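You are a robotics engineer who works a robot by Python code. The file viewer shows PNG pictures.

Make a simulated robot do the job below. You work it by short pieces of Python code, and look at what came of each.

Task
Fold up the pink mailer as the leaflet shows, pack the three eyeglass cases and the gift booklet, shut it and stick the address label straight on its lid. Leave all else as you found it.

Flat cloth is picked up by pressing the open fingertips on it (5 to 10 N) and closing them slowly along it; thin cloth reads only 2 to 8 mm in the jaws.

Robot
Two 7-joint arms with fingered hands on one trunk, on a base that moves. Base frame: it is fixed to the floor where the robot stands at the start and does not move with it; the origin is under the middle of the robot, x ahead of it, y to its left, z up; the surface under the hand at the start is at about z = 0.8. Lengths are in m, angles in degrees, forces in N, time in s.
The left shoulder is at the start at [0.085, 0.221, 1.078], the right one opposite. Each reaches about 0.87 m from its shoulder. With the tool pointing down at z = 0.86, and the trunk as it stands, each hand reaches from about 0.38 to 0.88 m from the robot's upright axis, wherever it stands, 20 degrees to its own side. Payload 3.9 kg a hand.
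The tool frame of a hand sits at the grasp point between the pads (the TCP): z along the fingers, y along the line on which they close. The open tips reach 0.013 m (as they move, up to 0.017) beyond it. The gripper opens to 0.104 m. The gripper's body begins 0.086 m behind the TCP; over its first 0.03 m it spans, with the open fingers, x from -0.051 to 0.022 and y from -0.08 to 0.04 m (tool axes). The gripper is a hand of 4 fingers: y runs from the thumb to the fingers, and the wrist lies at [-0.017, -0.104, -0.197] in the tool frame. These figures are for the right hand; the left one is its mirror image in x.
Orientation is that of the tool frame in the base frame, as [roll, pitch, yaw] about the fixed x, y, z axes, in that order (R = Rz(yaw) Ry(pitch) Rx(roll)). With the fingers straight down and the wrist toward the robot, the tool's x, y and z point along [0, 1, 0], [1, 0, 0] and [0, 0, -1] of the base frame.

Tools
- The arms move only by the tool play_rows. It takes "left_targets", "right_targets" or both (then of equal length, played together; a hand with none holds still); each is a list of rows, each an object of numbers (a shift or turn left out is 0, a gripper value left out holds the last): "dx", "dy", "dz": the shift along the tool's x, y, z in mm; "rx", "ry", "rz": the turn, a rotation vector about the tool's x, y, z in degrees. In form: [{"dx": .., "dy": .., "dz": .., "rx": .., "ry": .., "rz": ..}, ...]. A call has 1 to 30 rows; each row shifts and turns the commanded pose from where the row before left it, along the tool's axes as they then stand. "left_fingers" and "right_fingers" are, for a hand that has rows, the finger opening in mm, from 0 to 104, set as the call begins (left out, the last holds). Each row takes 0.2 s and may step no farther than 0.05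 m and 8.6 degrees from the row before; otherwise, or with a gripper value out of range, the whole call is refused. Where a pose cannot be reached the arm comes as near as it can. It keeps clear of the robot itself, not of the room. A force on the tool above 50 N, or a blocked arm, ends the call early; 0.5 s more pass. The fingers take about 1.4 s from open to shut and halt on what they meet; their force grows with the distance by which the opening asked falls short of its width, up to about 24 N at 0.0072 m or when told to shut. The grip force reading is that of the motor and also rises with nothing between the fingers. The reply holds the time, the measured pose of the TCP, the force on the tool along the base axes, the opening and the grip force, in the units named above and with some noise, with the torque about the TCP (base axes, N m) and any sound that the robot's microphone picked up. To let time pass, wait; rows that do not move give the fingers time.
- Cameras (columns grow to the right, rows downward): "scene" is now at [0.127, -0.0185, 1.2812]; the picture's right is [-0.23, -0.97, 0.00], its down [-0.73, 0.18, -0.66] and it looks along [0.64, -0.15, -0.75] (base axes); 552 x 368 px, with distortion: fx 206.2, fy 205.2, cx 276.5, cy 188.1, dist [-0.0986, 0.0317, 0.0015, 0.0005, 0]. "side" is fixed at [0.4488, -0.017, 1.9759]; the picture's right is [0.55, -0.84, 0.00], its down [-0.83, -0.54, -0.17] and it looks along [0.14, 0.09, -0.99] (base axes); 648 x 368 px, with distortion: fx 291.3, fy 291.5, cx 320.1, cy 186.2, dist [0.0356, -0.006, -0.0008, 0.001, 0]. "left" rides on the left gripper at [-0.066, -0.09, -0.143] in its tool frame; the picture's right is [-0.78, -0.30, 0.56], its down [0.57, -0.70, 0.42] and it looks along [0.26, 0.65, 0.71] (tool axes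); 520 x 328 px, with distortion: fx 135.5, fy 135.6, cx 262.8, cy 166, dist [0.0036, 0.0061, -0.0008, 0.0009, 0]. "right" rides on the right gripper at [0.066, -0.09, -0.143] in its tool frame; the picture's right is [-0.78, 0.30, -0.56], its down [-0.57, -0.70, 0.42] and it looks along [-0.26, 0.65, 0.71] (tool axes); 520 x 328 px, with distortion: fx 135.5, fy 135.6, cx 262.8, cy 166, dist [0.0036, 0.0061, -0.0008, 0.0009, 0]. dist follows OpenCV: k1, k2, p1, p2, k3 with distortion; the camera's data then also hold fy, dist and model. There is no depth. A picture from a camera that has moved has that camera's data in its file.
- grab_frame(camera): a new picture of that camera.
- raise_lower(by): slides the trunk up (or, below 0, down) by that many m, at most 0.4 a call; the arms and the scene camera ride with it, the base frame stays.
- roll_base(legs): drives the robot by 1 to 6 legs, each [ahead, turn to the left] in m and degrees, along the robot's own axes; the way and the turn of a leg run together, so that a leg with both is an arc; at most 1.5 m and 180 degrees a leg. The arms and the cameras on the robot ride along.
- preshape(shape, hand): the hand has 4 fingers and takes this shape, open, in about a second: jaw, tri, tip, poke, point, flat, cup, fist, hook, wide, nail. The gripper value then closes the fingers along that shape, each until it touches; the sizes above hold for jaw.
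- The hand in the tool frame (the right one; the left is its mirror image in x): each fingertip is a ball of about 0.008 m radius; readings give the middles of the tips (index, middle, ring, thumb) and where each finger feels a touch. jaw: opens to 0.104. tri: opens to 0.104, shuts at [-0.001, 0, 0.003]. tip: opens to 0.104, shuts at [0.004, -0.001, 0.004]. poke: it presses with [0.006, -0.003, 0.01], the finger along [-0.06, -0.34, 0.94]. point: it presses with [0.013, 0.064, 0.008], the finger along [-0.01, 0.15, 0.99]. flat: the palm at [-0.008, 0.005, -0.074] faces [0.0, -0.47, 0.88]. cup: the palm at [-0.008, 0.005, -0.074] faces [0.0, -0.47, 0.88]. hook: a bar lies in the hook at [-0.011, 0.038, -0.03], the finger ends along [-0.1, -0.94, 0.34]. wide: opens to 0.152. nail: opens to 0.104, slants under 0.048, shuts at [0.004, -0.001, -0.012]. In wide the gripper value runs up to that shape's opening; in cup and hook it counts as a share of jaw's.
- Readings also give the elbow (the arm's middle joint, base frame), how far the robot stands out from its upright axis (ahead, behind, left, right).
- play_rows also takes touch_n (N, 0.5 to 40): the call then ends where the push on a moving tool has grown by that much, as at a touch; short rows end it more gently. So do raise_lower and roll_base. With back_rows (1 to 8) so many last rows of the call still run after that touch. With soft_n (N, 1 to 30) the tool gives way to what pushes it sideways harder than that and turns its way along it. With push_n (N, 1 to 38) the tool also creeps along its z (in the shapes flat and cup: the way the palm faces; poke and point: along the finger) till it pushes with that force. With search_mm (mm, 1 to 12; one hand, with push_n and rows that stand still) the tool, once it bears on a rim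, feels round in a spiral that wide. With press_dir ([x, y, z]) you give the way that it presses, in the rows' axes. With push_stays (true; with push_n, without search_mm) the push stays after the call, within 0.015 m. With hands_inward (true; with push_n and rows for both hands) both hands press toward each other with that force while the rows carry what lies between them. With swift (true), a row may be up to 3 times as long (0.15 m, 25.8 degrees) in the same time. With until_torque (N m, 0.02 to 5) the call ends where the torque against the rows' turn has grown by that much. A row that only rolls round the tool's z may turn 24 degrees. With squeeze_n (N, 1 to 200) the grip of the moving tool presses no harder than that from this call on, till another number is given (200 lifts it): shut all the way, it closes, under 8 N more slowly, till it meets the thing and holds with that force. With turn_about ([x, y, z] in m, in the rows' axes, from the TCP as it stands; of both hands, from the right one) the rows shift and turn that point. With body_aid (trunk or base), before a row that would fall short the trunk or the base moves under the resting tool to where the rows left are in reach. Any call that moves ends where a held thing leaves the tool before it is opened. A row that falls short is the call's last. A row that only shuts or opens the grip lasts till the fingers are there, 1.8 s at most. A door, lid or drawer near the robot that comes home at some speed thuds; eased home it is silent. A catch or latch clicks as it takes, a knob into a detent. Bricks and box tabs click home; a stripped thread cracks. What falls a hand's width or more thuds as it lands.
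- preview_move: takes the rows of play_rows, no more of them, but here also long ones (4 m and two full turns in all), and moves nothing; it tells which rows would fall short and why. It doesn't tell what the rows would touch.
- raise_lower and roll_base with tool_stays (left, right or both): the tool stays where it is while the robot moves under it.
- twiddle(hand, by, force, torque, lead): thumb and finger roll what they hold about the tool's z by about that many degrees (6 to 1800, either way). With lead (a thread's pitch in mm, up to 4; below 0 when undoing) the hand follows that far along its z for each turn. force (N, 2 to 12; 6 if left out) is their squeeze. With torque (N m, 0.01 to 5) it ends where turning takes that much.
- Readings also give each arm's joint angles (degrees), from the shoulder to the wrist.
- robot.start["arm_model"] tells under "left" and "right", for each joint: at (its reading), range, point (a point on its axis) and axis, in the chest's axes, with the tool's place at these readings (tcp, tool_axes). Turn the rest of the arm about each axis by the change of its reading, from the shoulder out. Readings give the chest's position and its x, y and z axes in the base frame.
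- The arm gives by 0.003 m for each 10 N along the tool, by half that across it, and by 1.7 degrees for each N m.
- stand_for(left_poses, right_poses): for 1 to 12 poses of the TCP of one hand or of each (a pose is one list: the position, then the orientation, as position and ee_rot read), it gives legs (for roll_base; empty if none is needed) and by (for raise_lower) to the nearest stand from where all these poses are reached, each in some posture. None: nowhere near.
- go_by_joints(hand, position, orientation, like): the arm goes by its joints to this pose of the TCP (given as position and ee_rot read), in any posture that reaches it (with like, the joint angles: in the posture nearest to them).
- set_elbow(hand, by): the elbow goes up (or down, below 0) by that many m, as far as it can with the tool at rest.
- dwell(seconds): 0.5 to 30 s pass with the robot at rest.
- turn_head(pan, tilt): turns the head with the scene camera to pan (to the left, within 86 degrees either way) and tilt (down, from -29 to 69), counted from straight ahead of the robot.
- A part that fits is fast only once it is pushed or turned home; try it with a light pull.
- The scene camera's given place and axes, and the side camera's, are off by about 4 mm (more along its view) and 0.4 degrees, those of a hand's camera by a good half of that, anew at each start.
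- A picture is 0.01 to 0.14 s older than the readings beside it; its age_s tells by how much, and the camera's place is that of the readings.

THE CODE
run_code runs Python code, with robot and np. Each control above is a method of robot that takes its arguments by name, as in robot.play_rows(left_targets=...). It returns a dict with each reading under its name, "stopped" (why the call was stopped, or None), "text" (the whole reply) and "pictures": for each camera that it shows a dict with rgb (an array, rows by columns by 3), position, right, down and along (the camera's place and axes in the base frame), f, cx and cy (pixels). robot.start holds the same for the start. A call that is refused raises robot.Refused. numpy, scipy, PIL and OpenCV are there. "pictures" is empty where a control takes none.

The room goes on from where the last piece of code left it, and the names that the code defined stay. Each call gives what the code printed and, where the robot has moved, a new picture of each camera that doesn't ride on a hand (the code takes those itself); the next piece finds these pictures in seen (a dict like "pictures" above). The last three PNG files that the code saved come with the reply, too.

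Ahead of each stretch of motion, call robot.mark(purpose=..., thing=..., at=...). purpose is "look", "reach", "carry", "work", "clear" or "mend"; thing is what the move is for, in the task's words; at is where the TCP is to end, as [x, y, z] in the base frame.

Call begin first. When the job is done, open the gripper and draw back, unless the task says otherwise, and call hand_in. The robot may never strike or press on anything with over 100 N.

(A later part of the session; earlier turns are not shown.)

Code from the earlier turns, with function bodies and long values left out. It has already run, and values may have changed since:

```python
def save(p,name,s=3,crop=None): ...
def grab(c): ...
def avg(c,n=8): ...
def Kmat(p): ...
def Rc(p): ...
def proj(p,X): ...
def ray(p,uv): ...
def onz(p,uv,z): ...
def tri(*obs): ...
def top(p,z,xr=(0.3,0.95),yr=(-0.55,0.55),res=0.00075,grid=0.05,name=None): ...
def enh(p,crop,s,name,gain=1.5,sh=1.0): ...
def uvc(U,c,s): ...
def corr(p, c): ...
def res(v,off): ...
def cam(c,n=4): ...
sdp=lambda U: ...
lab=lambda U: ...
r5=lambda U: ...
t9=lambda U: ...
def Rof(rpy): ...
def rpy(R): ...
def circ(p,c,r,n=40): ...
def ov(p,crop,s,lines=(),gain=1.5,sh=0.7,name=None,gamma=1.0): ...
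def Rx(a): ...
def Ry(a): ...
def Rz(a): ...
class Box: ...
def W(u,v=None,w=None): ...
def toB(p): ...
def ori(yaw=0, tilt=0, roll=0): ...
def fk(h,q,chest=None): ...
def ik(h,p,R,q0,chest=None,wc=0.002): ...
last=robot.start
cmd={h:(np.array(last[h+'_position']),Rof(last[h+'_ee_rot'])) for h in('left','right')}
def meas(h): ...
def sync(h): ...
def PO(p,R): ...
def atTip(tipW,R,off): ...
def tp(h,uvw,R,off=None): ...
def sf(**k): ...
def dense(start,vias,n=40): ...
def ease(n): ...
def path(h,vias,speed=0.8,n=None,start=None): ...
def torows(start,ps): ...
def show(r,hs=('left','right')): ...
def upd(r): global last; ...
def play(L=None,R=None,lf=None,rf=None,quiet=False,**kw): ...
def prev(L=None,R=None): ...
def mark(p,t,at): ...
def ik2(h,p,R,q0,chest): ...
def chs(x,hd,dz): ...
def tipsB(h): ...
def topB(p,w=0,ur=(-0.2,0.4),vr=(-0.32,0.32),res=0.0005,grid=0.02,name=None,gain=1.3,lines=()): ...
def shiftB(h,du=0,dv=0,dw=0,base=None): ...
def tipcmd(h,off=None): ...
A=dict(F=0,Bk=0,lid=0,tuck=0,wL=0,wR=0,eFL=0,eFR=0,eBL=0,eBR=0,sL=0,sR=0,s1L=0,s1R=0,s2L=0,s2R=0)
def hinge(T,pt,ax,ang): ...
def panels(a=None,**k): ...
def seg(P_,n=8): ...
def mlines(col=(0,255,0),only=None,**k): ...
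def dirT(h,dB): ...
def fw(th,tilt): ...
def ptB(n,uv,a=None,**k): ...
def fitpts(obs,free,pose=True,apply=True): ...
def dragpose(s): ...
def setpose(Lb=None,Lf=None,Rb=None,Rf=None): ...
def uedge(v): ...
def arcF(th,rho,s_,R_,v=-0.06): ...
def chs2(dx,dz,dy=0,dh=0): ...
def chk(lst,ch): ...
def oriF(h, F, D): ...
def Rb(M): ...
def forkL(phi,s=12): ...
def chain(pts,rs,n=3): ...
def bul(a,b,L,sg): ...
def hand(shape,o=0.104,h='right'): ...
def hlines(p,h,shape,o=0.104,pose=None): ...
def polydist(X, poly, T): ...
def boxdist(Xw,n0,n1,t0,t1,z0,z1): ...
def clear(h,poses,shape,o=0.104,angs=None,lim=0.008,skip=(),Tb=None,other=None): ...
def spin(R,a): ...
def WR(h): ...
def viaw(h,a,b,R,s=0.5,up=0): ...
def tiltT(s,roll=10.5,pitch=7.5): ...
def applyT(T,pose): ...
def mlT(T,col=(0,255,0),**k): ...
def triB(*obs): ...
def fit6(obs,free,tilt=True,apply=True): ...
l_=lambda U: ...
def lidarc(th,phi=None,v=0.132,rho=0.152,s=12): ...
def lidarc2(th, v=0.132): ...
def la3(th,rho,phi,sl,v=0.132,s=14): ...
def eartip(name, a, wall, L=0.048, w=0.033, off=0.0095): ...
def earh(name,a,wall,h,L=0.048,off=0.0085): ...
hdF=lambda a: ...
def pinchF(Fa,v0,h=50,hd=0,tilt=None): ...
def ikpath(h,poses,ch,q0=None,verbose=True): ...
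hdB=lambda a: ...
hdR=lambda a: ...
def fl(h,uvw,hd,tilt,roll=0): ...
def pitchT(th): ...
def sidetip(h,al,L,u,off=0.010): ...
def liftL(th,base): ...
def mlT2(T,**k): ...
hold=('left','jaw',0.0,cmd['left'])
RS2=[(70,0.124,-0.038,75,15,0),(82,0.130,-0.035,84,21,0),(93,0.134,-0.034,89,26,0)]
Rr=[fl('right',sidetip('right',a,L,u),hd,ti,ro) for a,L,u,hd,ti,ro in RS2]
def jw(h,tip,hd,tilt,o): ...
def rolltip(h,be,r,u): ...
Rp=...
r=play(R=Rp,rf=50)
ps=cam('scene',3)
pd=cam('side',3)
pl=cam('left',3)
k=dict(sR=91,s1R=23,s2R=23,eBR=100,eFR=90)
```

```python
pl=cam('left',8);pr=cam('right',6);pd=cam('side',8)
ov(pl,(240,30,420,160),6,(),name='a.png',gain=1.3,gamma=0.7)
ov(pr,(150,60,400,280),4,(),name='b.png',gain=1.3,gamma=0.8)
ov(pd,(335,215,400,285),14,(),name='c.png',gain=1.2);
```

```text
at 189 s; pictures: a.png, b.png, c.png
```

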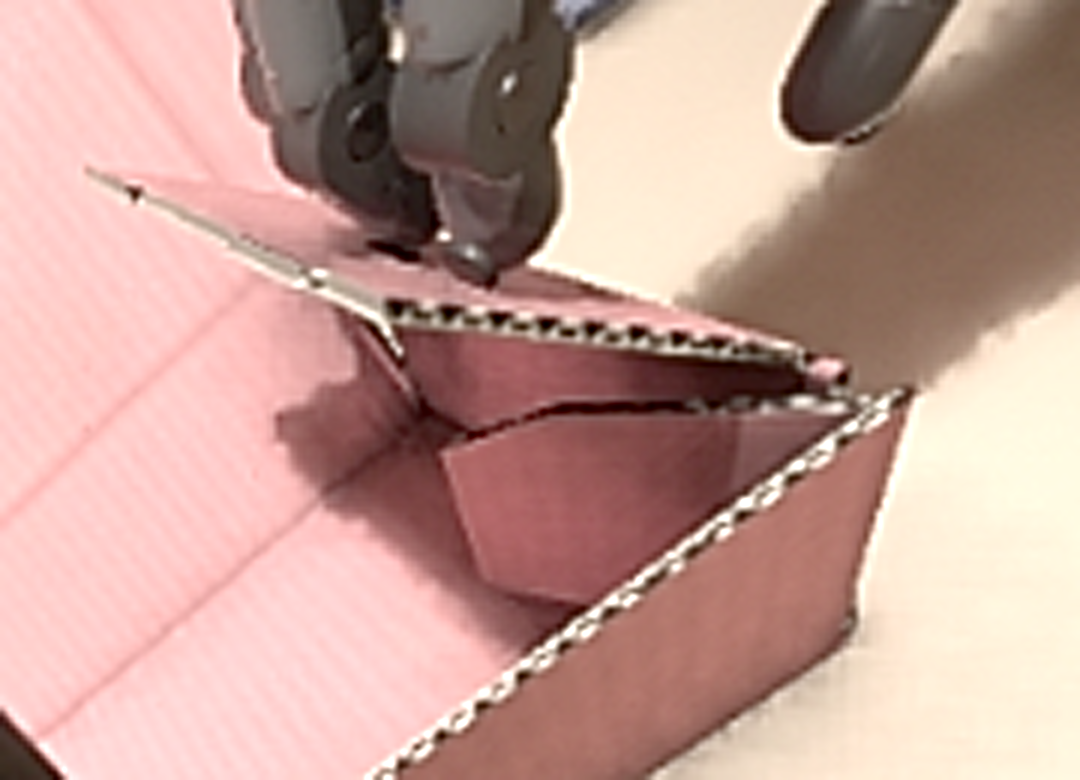

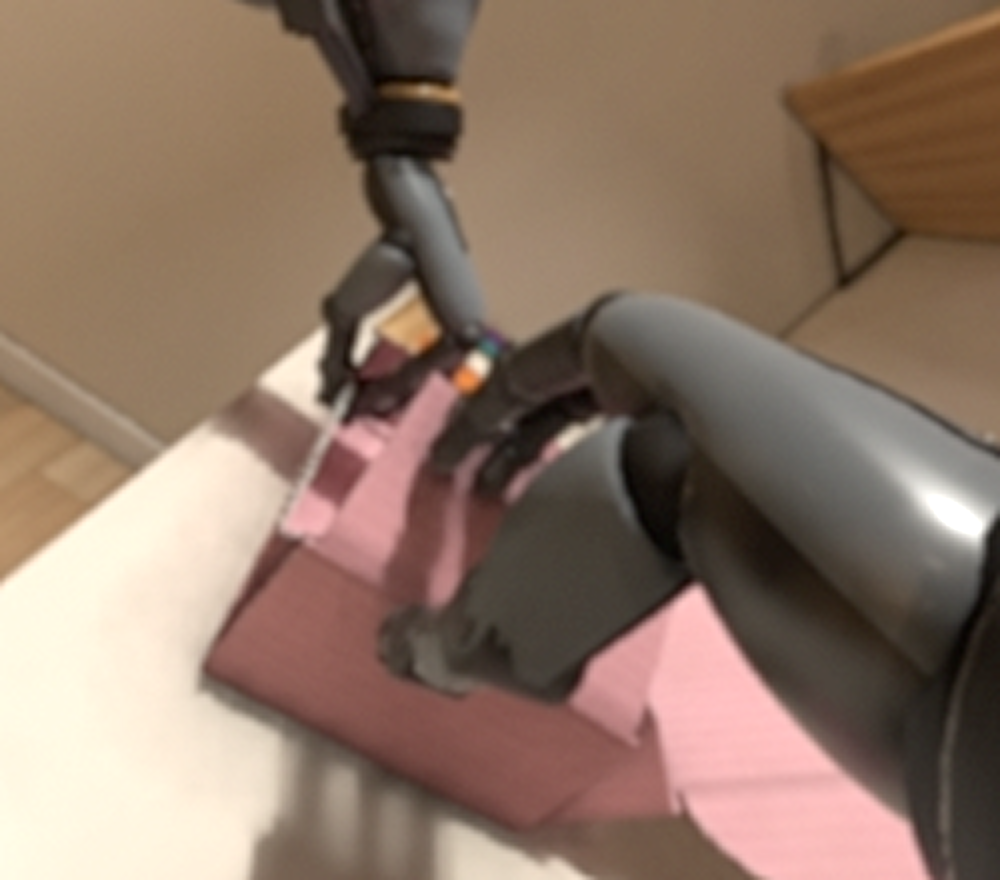

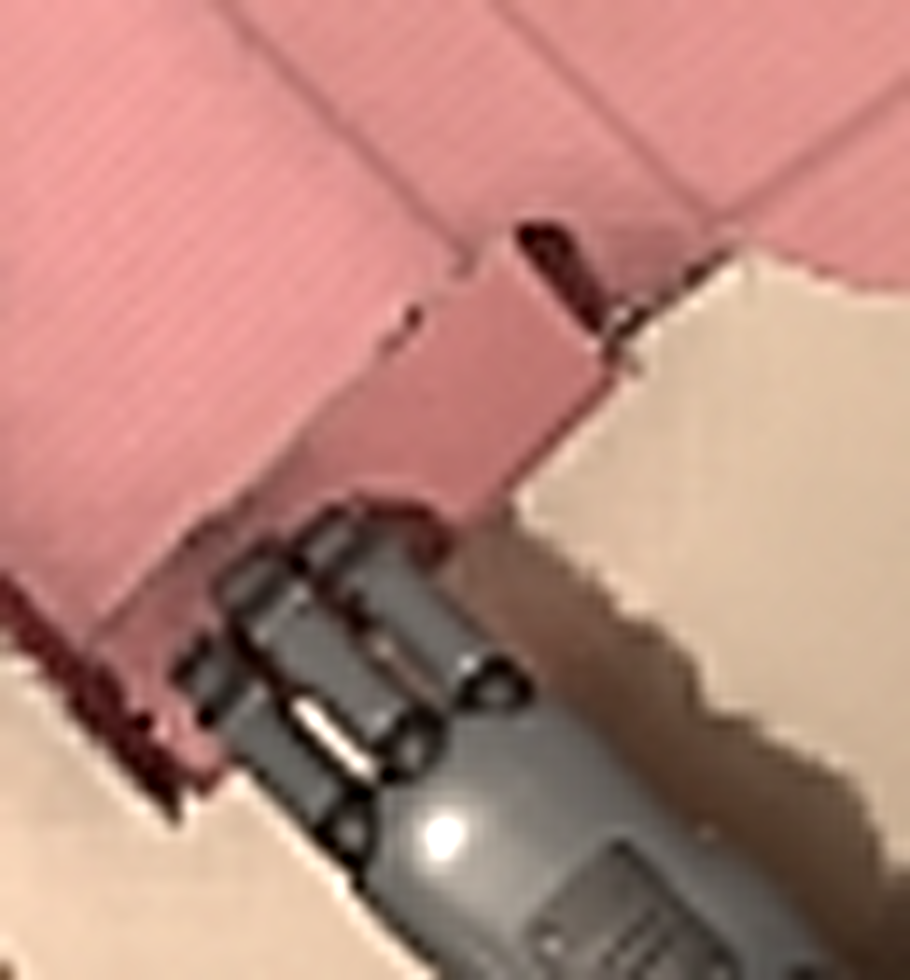

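```python
cl=(240,30);cr=(150,60)
A.update(sR=95,s1R=20,s2R=20,eFR=120,eBR=105)
U=lambda p:uvc(p,cl,6);V=lambda p:uvc(p,cr,4)
obs=[(pl,'s2R',(72.5,-273,-1),U((88,170))),(pl,'s2R',(-72.5,-273,-1),U((385,312))),(pl,'sR',(-79,-195,-1),U((843,372))),(pl,'F',(-151.5,-120,-1),U((905,398))),(pl,'base',(-79,-122.5,-1),U((855,630))),
(pl,'eFR',(-134,-194),U((442,455))),(pl,'eFR',(-82.5,-194),U((485,582))),(pl,'eFR',(-145,-172),U((560,415))),(pl,'eBR',(82.5,-194,-1),U((402,358))),
(pr,'sR',(-79,-122.5,-2),V((205,668))),(pr,'sR',(79,-122.5,-2),V((530,828))),(pr,'sR',(79,-195,-2),V((640,743))),(pr,'sR',(-79,-195,-2),V((302,543))),(pr,'Bk',(151.5,-120,-2),V((672,812)))]
x=fitpts(obs,['sR','s1R','s2R','eFR','eBR','F','Bk'],apply=False)
k=dict(zip(['sR','s1R','s2R','eFR','eBR','F','Bk'],x[3:]))
ov(pl,(240,30,420,160),6,mlines(**k),name='a.png',gain=1.3,gamma=0.7)
ov(pr,(150,60,400,280),4,mlines(**k),name='b.png',gain=1.3,gamma=0.8);
```

```text
du,dv,dyaw [ 0.33 -0.31  0.15] {'sR': np.float64(92.2), 's1R': np.float64(42.1), 's2R': np.float64(0.1), 'eFR': np.float64(118.3), 'eBR': np.float64(104.0), 'F': np.float64(81.3), 'Bk': np.float64(44.0)} res [ 0.4  0.7  0.2 -0.3 -0.2 -0.7  1.4 -1.1 -1.4  1.9  1.3 -0.7  1.2  0.6 -2.4  0.5  0.2  0.2  0.2 -0.3 -3.  -0.5 -0.9 -0.2  2.5  0.1  1.6  0.7]
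at 189 s; pictures: a.png, b.png
```

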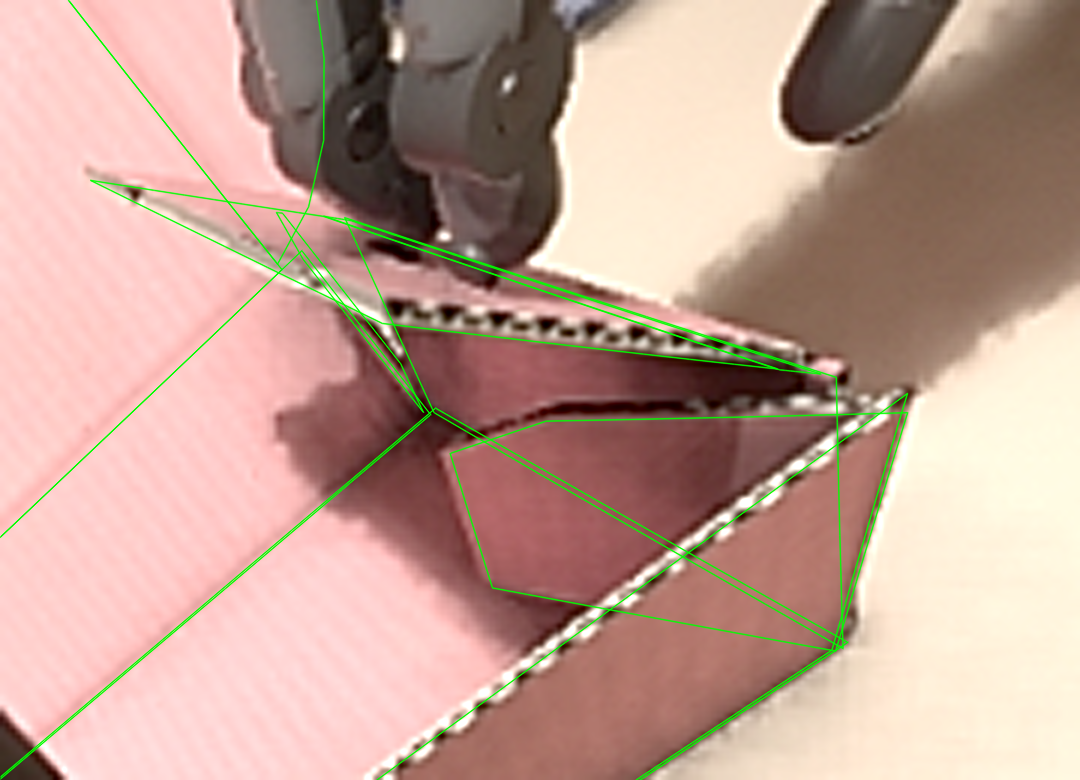

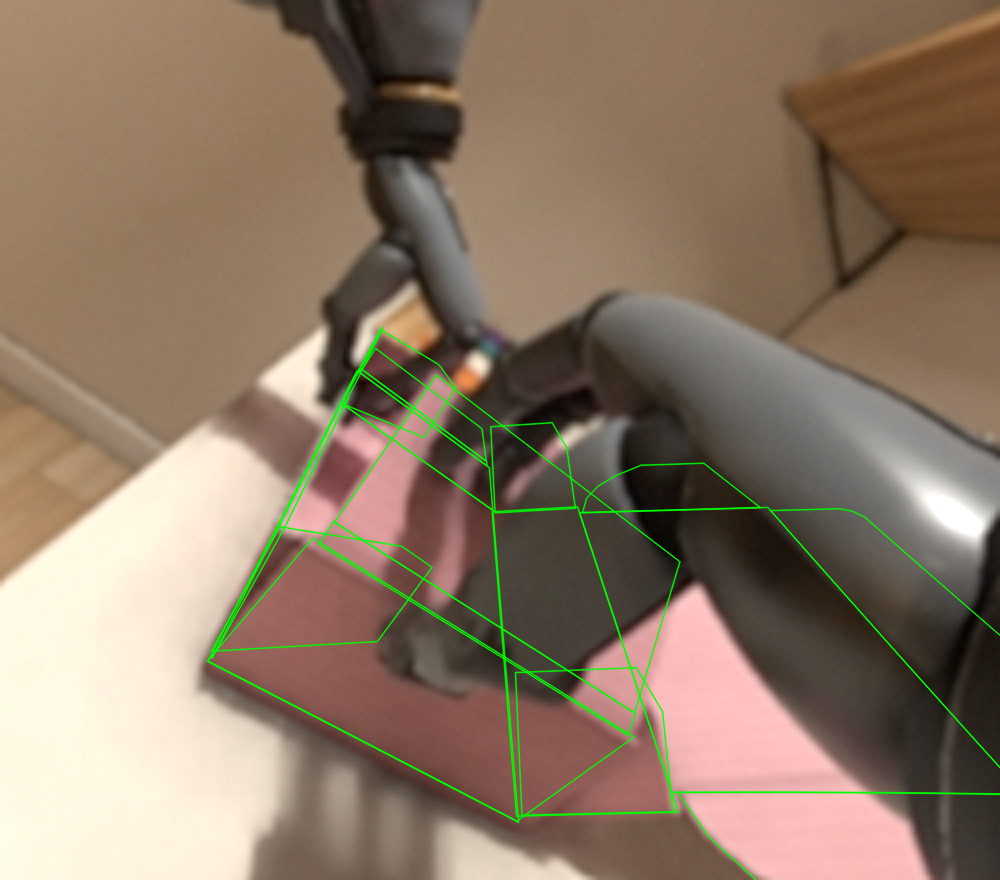

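```python
Rp=[jw('right',(-0.036,v_,w_),90,ti,0.05) for v_,w_,ti in((-0.0865,0.112,26.3),(-0.0835,0.1055,25.7),(-0.080,0.0985,24.6),(-0.0775,0.094,24))]
mark('work','pink mailer: right inner flap rolled over',Rp[-1][0])
r=play(R=Rp);print(tipsB('right'))
pl=cam('left',6);pr=cam('right',4);pd=cam('side',6)
k=dict(sR=89,s1R=76,s2R=0,eFR=90,eBR=105,Bk=62)
ov(pl,(240,30,420,160),6,(),name='a.png',gain=1.3,gamma=0.7)
ov(pr,(150,60,400,280),4,mlines(**k),name='b.png',gain=1.3,gamma=0.8)
ov(pd,(300,140,440,300),6,mlines(**k),name='c.png',gain=1.2);
```

```text
t 190.6 stopped None
  left B [-79.1  35.7  48.4] err [-0.1 -0.  -0.2] ang 0.1 F [-1.2  1.5 13.4] M [-0.01  0.01  0.05] w 0.0 gf 24.3 q [-21.  16. -49. 123. -30. -67.  42.]
  right B [ -43.8 -108.5   86.3] err [3.2 0.7 2.1] ang 0.6 F [-0.2 -0.7  5.8] M [ 0.2  -0.11  0.02] w 0.0502 gf 0.1 q [ -2.  49. -23. 121.  95. -57. -64.]
  > left_still pressing with: 15
  > left_touch: [[-0.0069, -0.0043, 0.0044], [0.0111, -0.0037, 0.0028], [0.0297, -0.0053, -0.0001], [-0.0006, -0.0072, 0.0027]]
  > right_touch: [[0.0137, 0.0352, 0.0137], [-0.0105, 0.0323, 0.0115], -, -]
  > right joints allow a turn about the tool's z of: [110.0, -230.0]
[[ -55.0556  -76.6397   95.9643]
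 [ -33.4541  -77.1071   96.052 ]
 [ -12.1726  -78.0099  100.2261]
 [ -43.2142 -137.768    68.9188]]
at 191 s; pictures: scene, side, a.png, b.png, c.png
```

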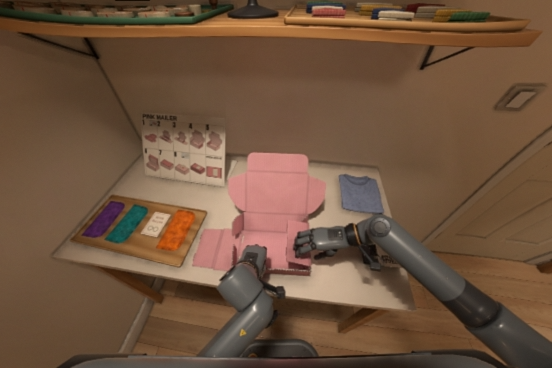

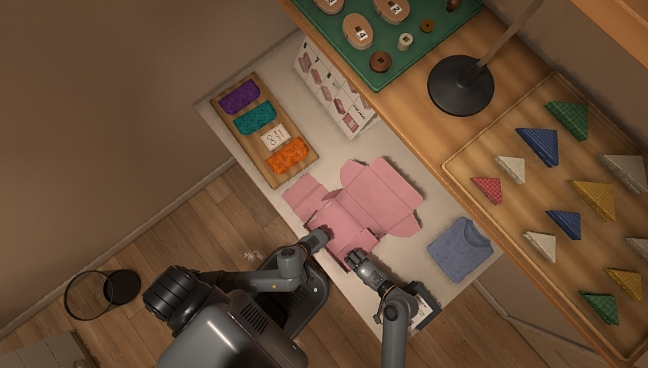

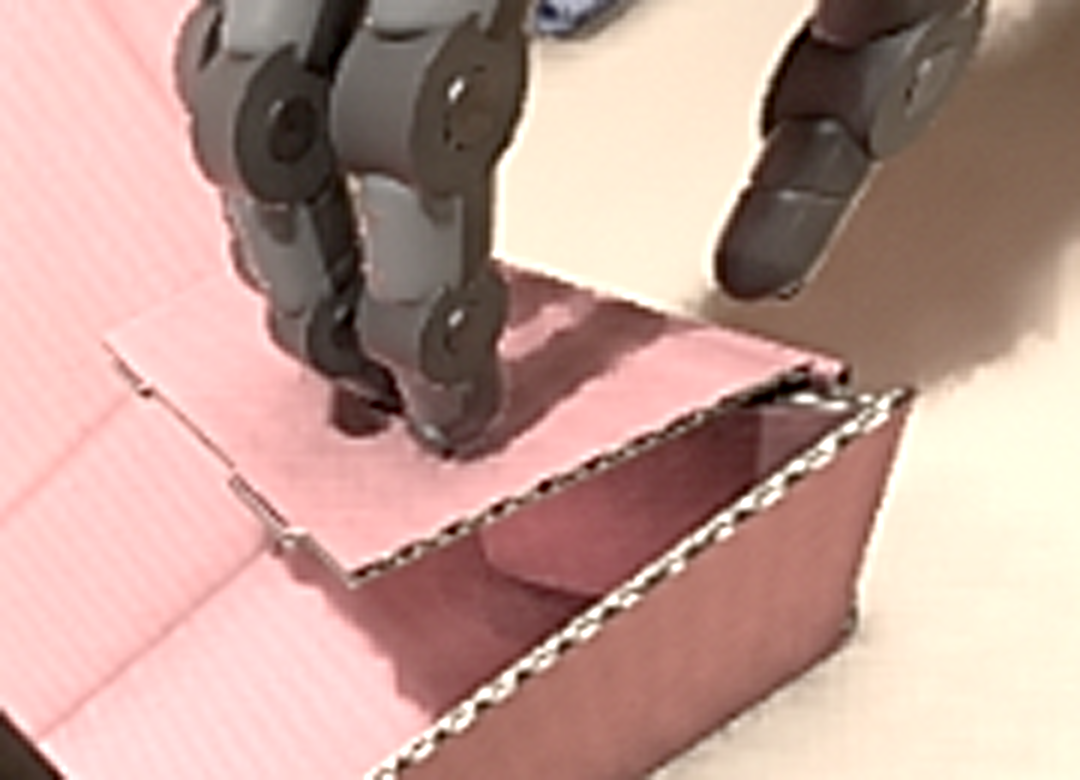

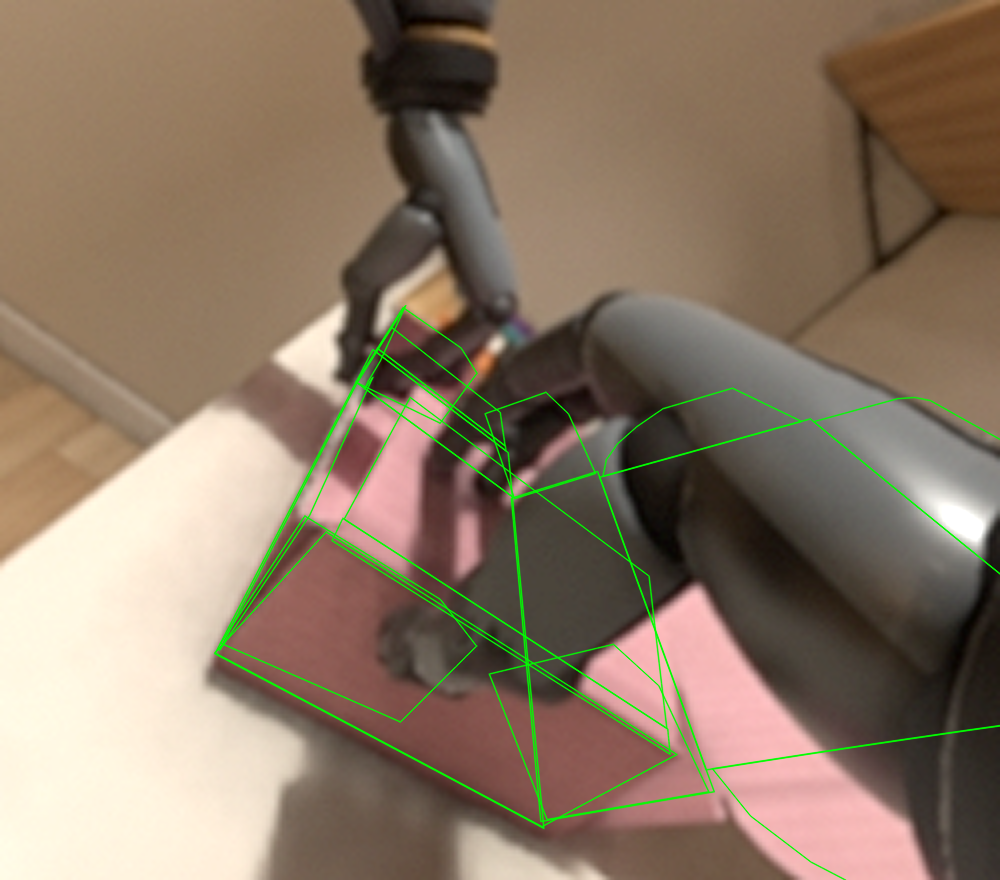

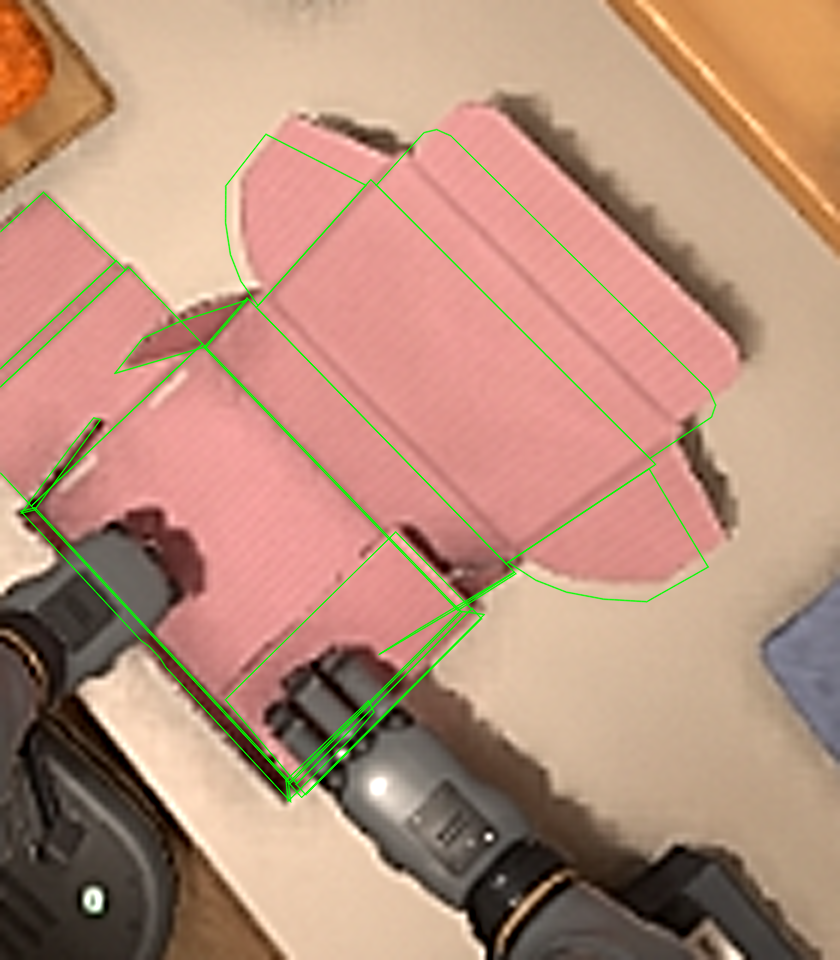

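```python
Rp=[jw('right',(-0.036,v_,w_),90,ti,0.05) for v_,w_,ti in((-0.0805,0.0935,23.7),(-0.0825,0.0915,23.3),(-0.0825,0.0885,22.8))]
mark('work','pink mailer: right inner flap rolled over',Rp[-1][0])
r=play(R=Rp);print(tipsB('right'))
pl=cam('left',6);pr=cam('right',4);pd=cam('side',6)
k=dict(sR=89,s1R=78,s2R=0,eFR=90,eBR=125,Bk=51)
ov(pl,(240,30,420,160),6,(),name='a.png',gain=1.3,gamma=0.7)
ov(pr,(150,60,400,280),4,mlines(**k),name='b.png',gain=1.3,gamma=0.8)
ov(pd,(300,140,440,300),6,mlines(**k),name='c.png',gain=1.2);
```

```text
t 191.7 stopped None
  left B [-79.2  35.7  48.4] err [-0.2 -0.  -0.2] ang 0.1 F [-0.8  1.1 13.8] M [-0.01 -0.02  0.06] w 0.0 gf 23.9 q [-21.  16. -49. 123. -30. -67.  42.]
  right B [ -44.9 -114.6   83.5] err [ 2.1 -0.1  4.1] ang 0.6 F [-0.2  0.5  7.2] M [ 0.28 -0.08  0.03] w 0.0512 gf 0.0 q [ -2.  50. -24. 121.  95. -57. -64.]
  > left_still pressing with: 15
  > left_touch: [[-0.0082, -0.003, 0.0044], [0.0112, -0.0037, 0.0027], [0.0285, -0.0063, 0.0008], [0.0004, -0.0068, 0.0018]]
  > right_touch: [[0.0139, 0.0343, 0.0124], [-0.0103, 0.0339, 0.0131], -, -]
  > right joints allow a turn about the tool's z of: [110.0, -230.0]
[[ -55.1104  -84.0089   92.5137]
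 [ -35.0309  -80.7065   93.7451]
 [ -13.3259  -83.7018   96.7303]
 [ -44.3189 -144.1534   66.7338]]
at 192 s; pictures: scene, side, a.png, b.png, c.png
```

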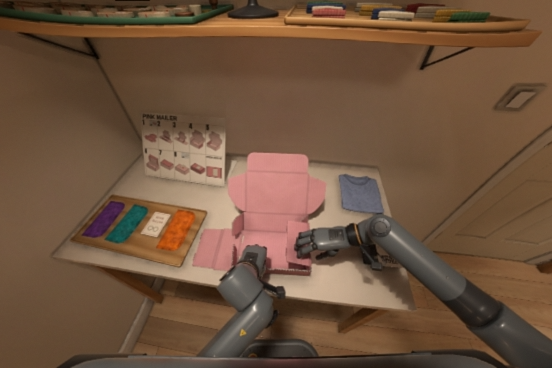

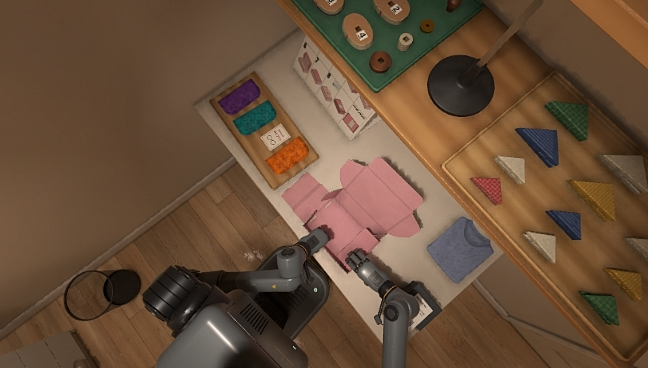

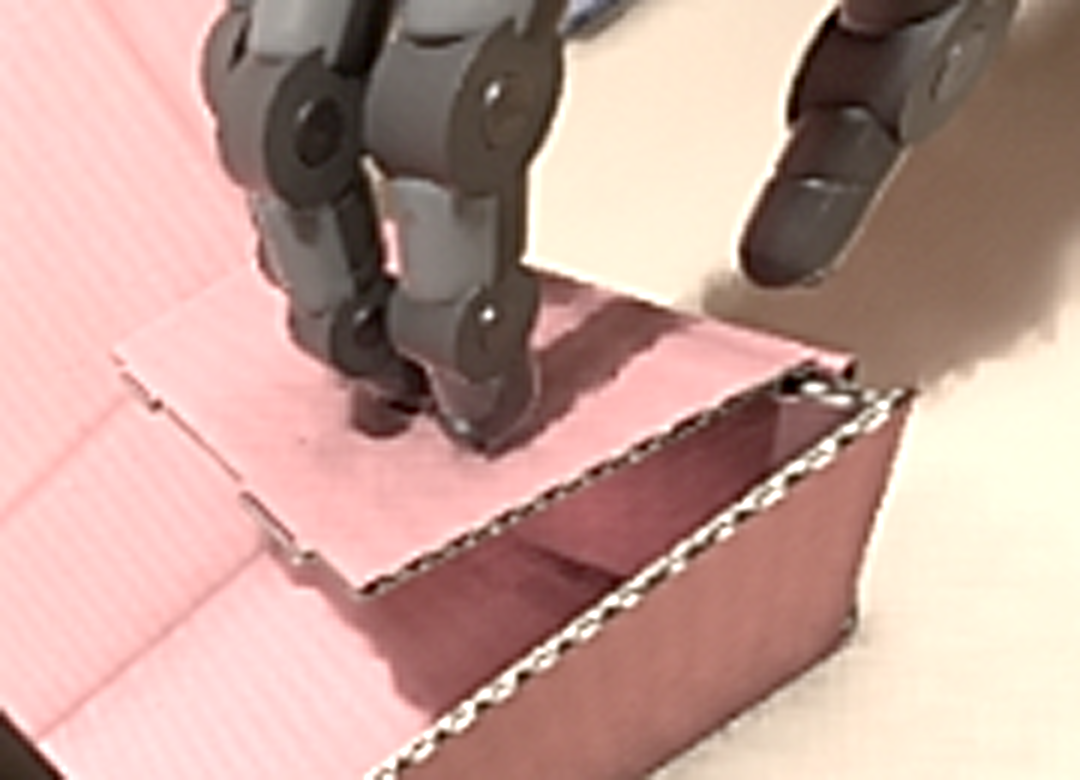

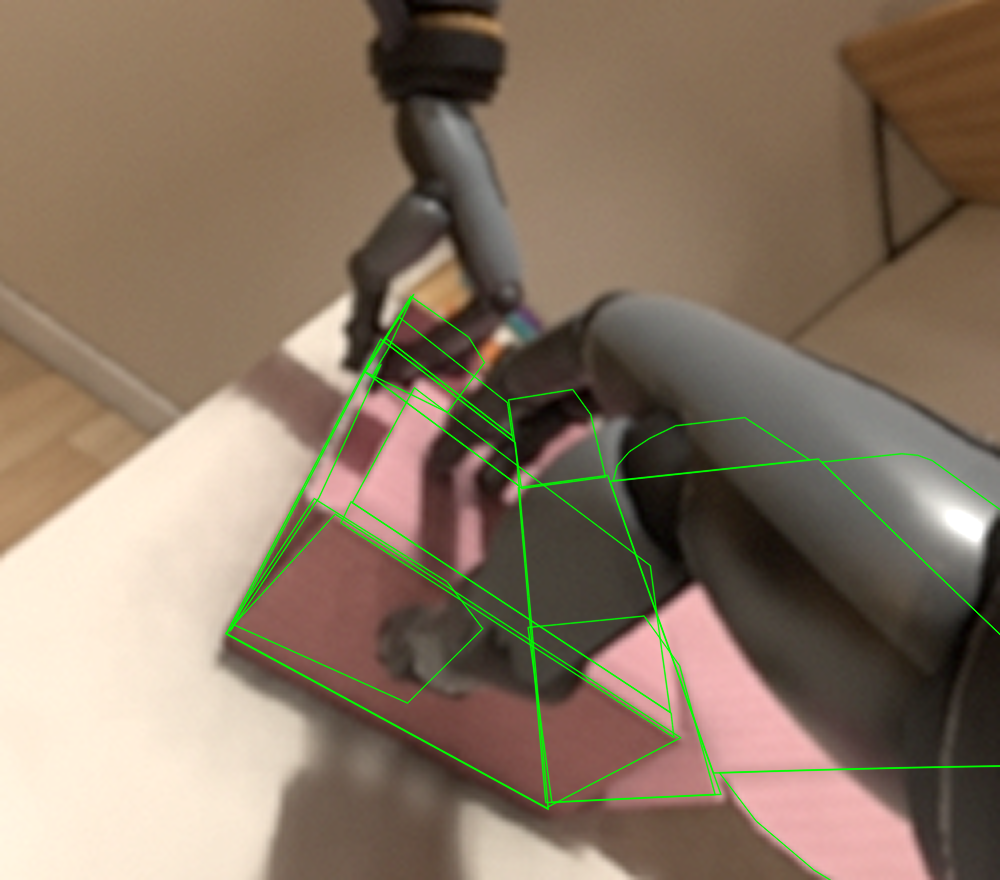

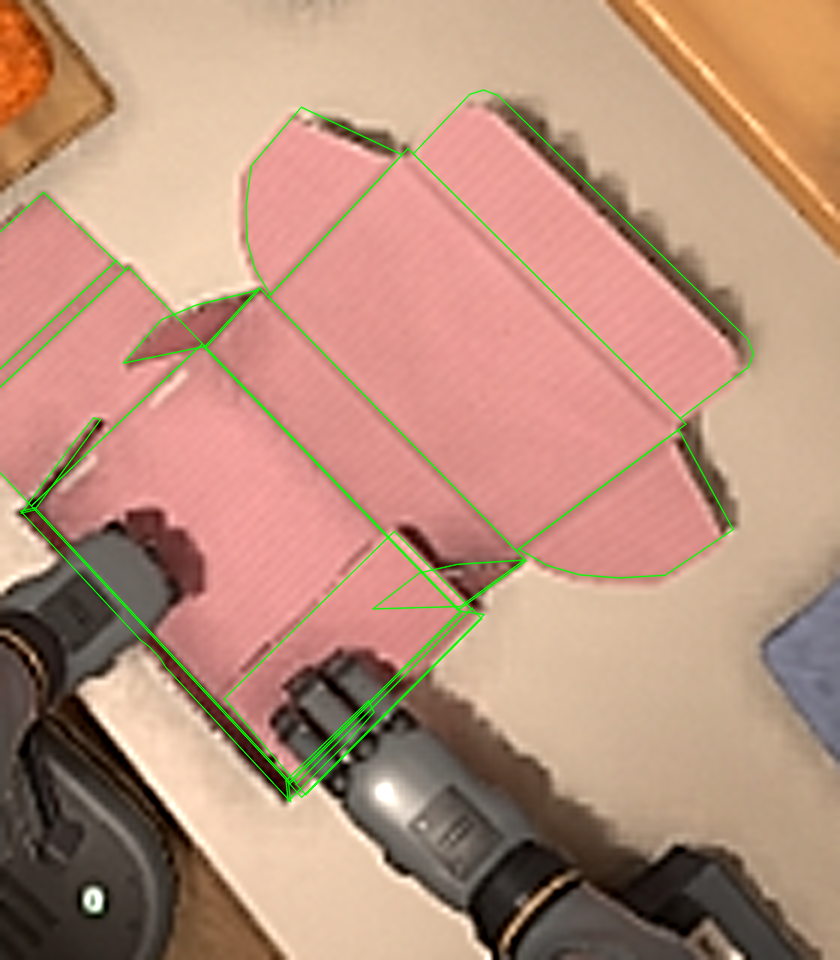

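```python
ls=[]
for a,c in((90,(0,255,0)),(100,(0,0,255)),(110,(255,255,0))): ls+=mlines(c,['eFR'],eFR=a,F=82)
ov(pl,(280,60,410,150),8,ls,name='a.png',gain=1.3,gamma=0.6)
obs=[(pl,'s2R',(72.5,-273,-1),U((113,355))),(pl,'s2R',(-72.5,-273,-1),U((362,595))),(pl,'sR',(-79,-195,-1),U((852,368))),(pl,'F',(-151.5,-120,-1),U((908,398))),(pl,'base',(-79,-122.5,-1),U((855,630))),
(pr,'sR',(-79,-122.5,-2),V((220,645))),(pr,'sR',(79,-122.5,-2),V((556,812))),(pr,'sR',(79,-195,-2),V((678,740)))]
A.update(sR=91,s1R=72,s2R=0)
x=fitpts(obs,['sR','s1R','s2R','F'],apply=False)
```

```text
du,dv,dyaw [ 0.52 -0.99  0.02] {'sR': np.float64(91.8), 's1R': np.float64(73.6), 's2R': np.float64(0.0), 'F': np.float64(81.8)} res [ 0.5  0.   0.2 -0.2 -0.6 -0.7  0.7 -1.7 -1.   1.8  0.8 -1.2 -2.1  0.8  0.7 -0.9]
at 192 s; pictures: a.png
```

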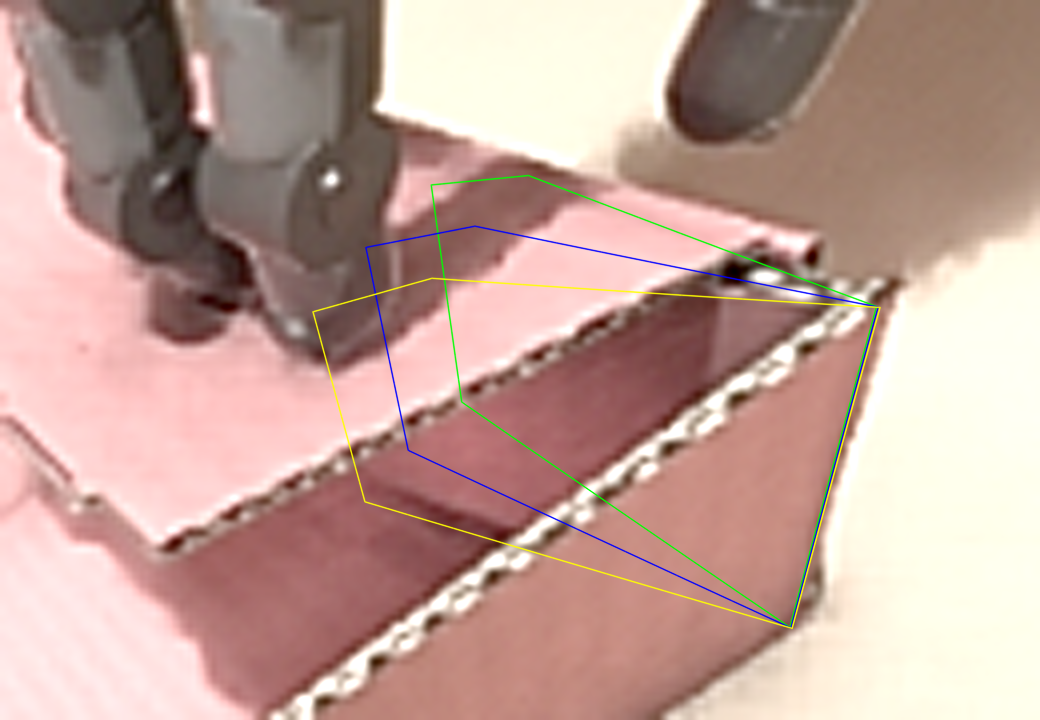

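```python
A.update(sR=91,s1R=73,s2R=0,eFR=104,eBR=118,F=82,Bk=51,lid=-1)
e0=ptB('tuck',(371,20,-1));print(e0, np.degrees(np.arctan2(e0[2],e0[0]-0.079)))
def hookL(ang,ti,v=0.025,du=0,dw=0,r=0.292):
    a=np.radians(ang); return tp('left',(0.079+r*np.cos(a)+0.001+du,v,-0.001+r*np.sin(a)+dw),ori(0,ti),np.array([0.005,0.052,-0.020]))
s0=shiftB('left',-0.002,0,0.012)
va=[shiftB('left',-0.004,0,0.05),(W(0.03,0.03,0.185),ori(0,6)),hookL(50,10,du=-0.012,dw=0.058),hookL(50,12,du=0.016,dw=0.03),hookL(50,12,du=0.012,dw=0.0)]
La=path('left',va,0.95,start=s0);print(len(La))
rh=('right','jaw',0.05,cmd['right'])
clear('left',La,'jaw',0.1,lim=0.015,other=rh)
HK=[(54,13),(62,15),(70,18),(78,21),(85,23),(89.5,24)]
Lh=[hookL(a,t) for a,t in HK]
clear('left',Lh,'jaw',0.1,angs=[dict(Bk=a-3,lid=3,tuck=1) for a,t in HK],lim=0.012,other=rh)
Lh2=path('left',Lh,0.6,start=La[-1]);print(len(Lh2))
prev(L=[s0]+La+Lh2)
```

```text
[0.2657 0.02   0.2235] 50.12247404353124
13
    left ('index', 'tuck') [(11, 12), (12, 3)]
    left ('middle', 'tuck') [(12, 14)]
    left ('ring', 'tuck') [(12, 10)]
    left ('index', 'tuck') [(0, -5), (1, -5), (2, -6), (3, -6), (4, -6), (5, -6)]
    left ('middle', 'tuck') [(0, 1), (1, 1), (2, 1), (3, 1), (4, 1), (5, 1)]
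    left ('ring', 'tuck') [(0, -2), (1, -3), (2, -3), (3, -3), (4, -3), (5, -3)]
8
every row is in reach
left fingertips at the last pose, as now bent (base frame): [[0.558, -0.077, 1.043], [0.563, -0.06, 1.045], [0.566, -0.042, 1.046], [0.548, -0.068, 1.039]]
at 192 s; pictures: scene, side
```

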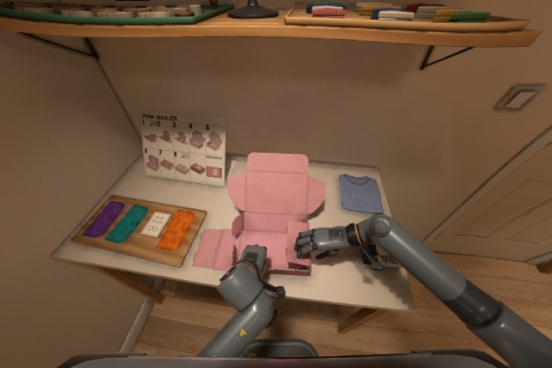

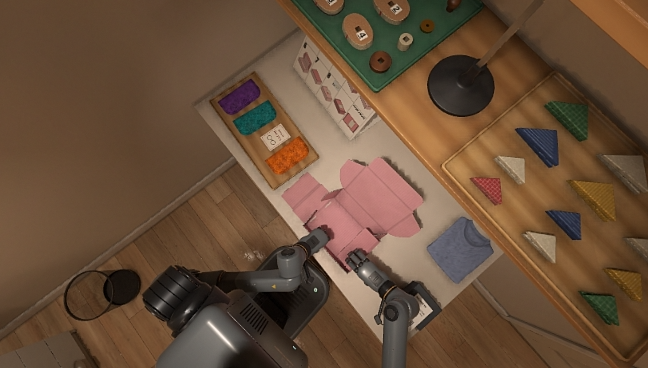

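```python
mark('clear','pink mailer: front wall',shiftB('left',0,0,0.05)[0])
r=play(L=[shiftB('left',0,0,0.002),shiftB('left',0,0,0.006),shiftB('left',-0.002,0,0.02),shiftB('left',-0.002,0,0.048)],lf=96); sync('left')
pl=cam('left',6);pd=cam('side',6)
k=dict(F=79,eFR=98)
ov(pl,(240,40,440,200),5,mlines(**k),name='a.png',gain=1.3,gamma=0.7)
ov(pd,(300,140,440,300),6,mlines(**k),name='c.png',gain=1.2);
```

```text
t 193.7 stopped None
  left B [-80.6  33.8  89. ] err [ 0.4 -1.9 -7.6] ang 0.5 F [-0.9  0.9  0.2] M [0.01 0.   0.04] w 0.0933 gf 0.0 q [-20.  15. -50. 130. -29. -74.  38.]
  right B [ -43.7 -113.4   83.2] err [3.3 1.1 3.8] ang 0.5 F [-0.3  0.8  7.9] M [ 0.27 -0.1   0.05] w 0.049 gf 0.1 q [ -2.  50. -24. 121.  95. -57. -64.]
  > right_touch: [-, [-0.0109, 0.0304, 0.0124], -, -]
  > left joints allow a turn about the tool's z of: [340.0, -40.0]
at 194 s; pictures: scene, side, a.png, c.png
```

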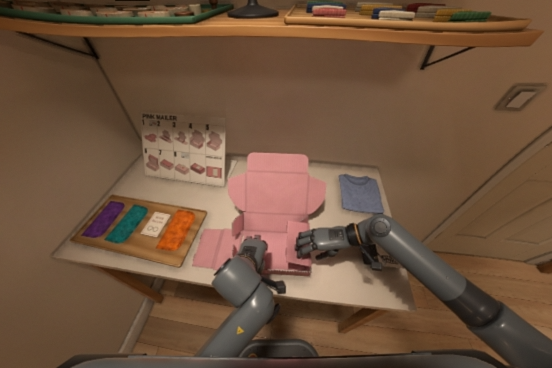

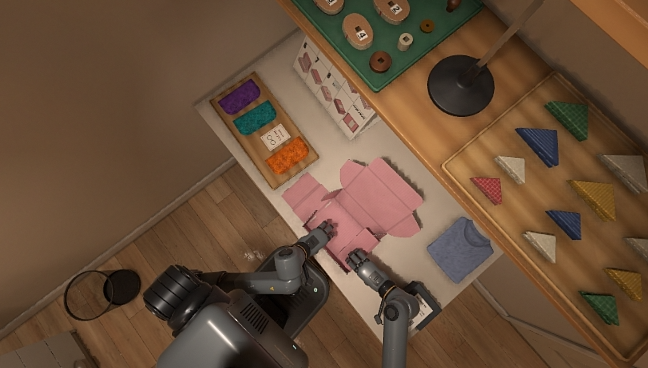

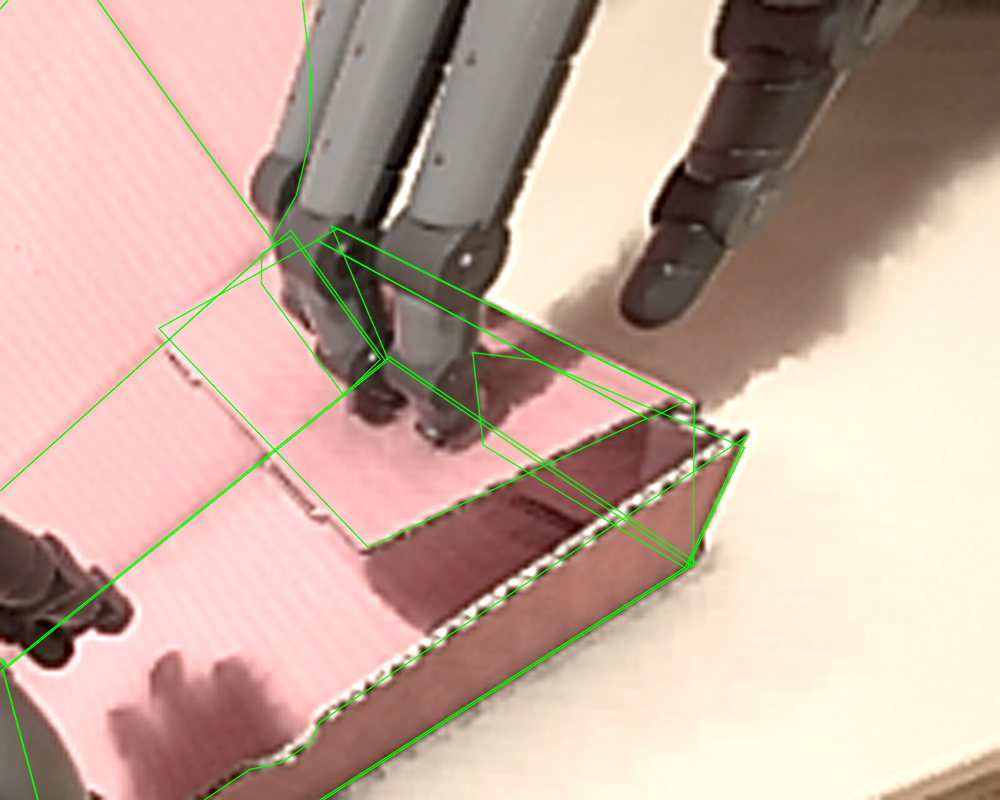

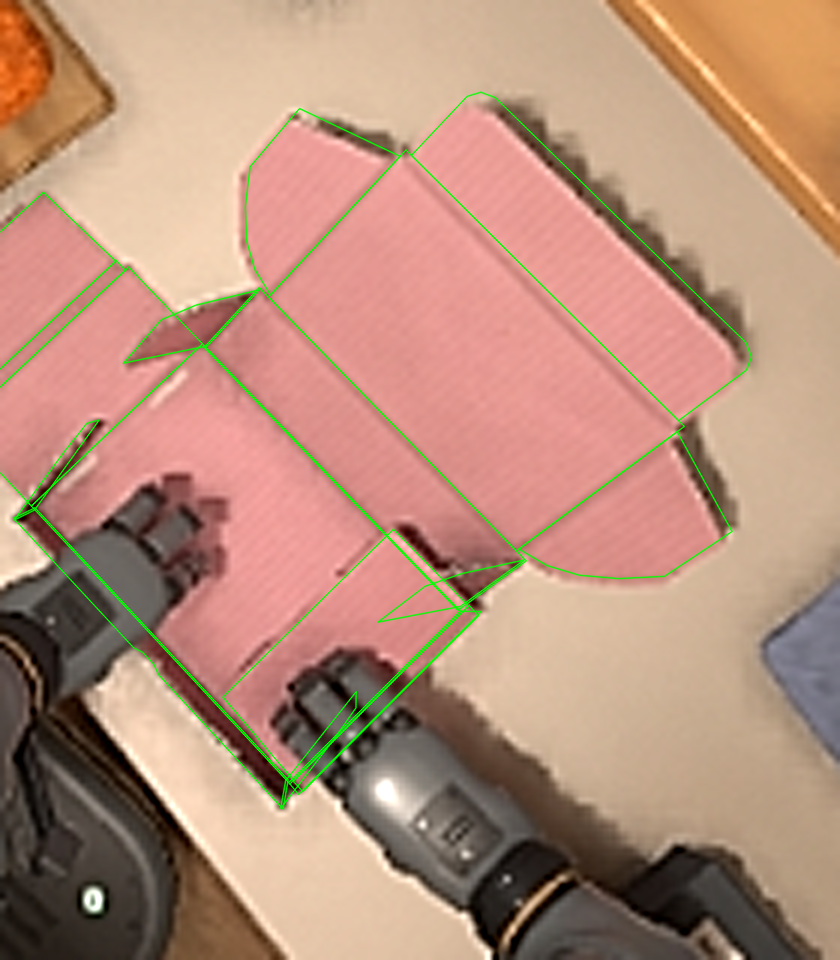

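```python
A.update(F=80,tuck=7)
va=[(W(0.03,0.03,0.188),ori(0,6)),hookL(50,10,du=-0.014,dw=0.062),hookL(50,12,du=0.012,dw=0.036),hookL(50,12,du=0.008,dw=0.006)]
La=path('left',va,0.9)
clear('left',La,'jaw',0.096,lim=0.012,other=rh)
mark('reach','pink mailer: lid',La[-1][0])
r=play(L=La)
if not r['stopped'] and np.linalg.norm(last['left_force'])<2.5:
    Lh=[hookL(a,t,du=0.002,dw=0.002) for a,t in HK[:5]]
    Lp=path('left',Lh,0.55)
    mark('work','pink mailer: back wall up',Lp[-1][0])
    r=play(L=Lp)
pl=cam('left',4);pd=cam('side',6);pr=cam('right',4);ps=cam('scene',4)
k=dict(Bk=82,lid=3,eBR=95,s1R=77)
ov(ps,(200,130,400,320),5,mlines(**k),name='a.png',gain=1.2)
ov(pr,(150,60,420,300),4,mlines(**k),name='b.png',gain=1.3,gamma=0.8)
ov(pd,(300,140,440,300),6,mlines(**k),name='c.png',gain=1.2);
```

```text
left ('index', 'tuck') [(10, 7)]
    left ('ring', 'tuck') [(10, 12)]
t 196.4 stopped None
  left B [229.1  16.2 199.2] err [ 0.1 -3.8  0.9] ang 0.3 F [ 1.5 -0.9  2.2] M [-0.04  0.02 -0.02] w 0.093 gf 0.1 q [ 37.  11. -37.  88.  -1. -72.  45.]
  right B [ -43.3 -114.4   80.9] err [3.7 0.1 1.5] ang 0.3 F [ 0.3 -2.3  5.3] M [ 0.23 -0.05  0.02] w 0.05 gf 0.0 q [ -2.  50. -24. 121.  94. -57. -64.]
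  > left_touch: [[-0.0108, 0.0342, -0.0289], -, -, -]
  > right_touch: [-, [-0.0108, 0.0311, 0.0123], -, -]
  > left joints allow a turn about the tool's z of: [120.0, -80.0]
at 196 s; pictures: scene, side, a.png, b.png, c.png
```

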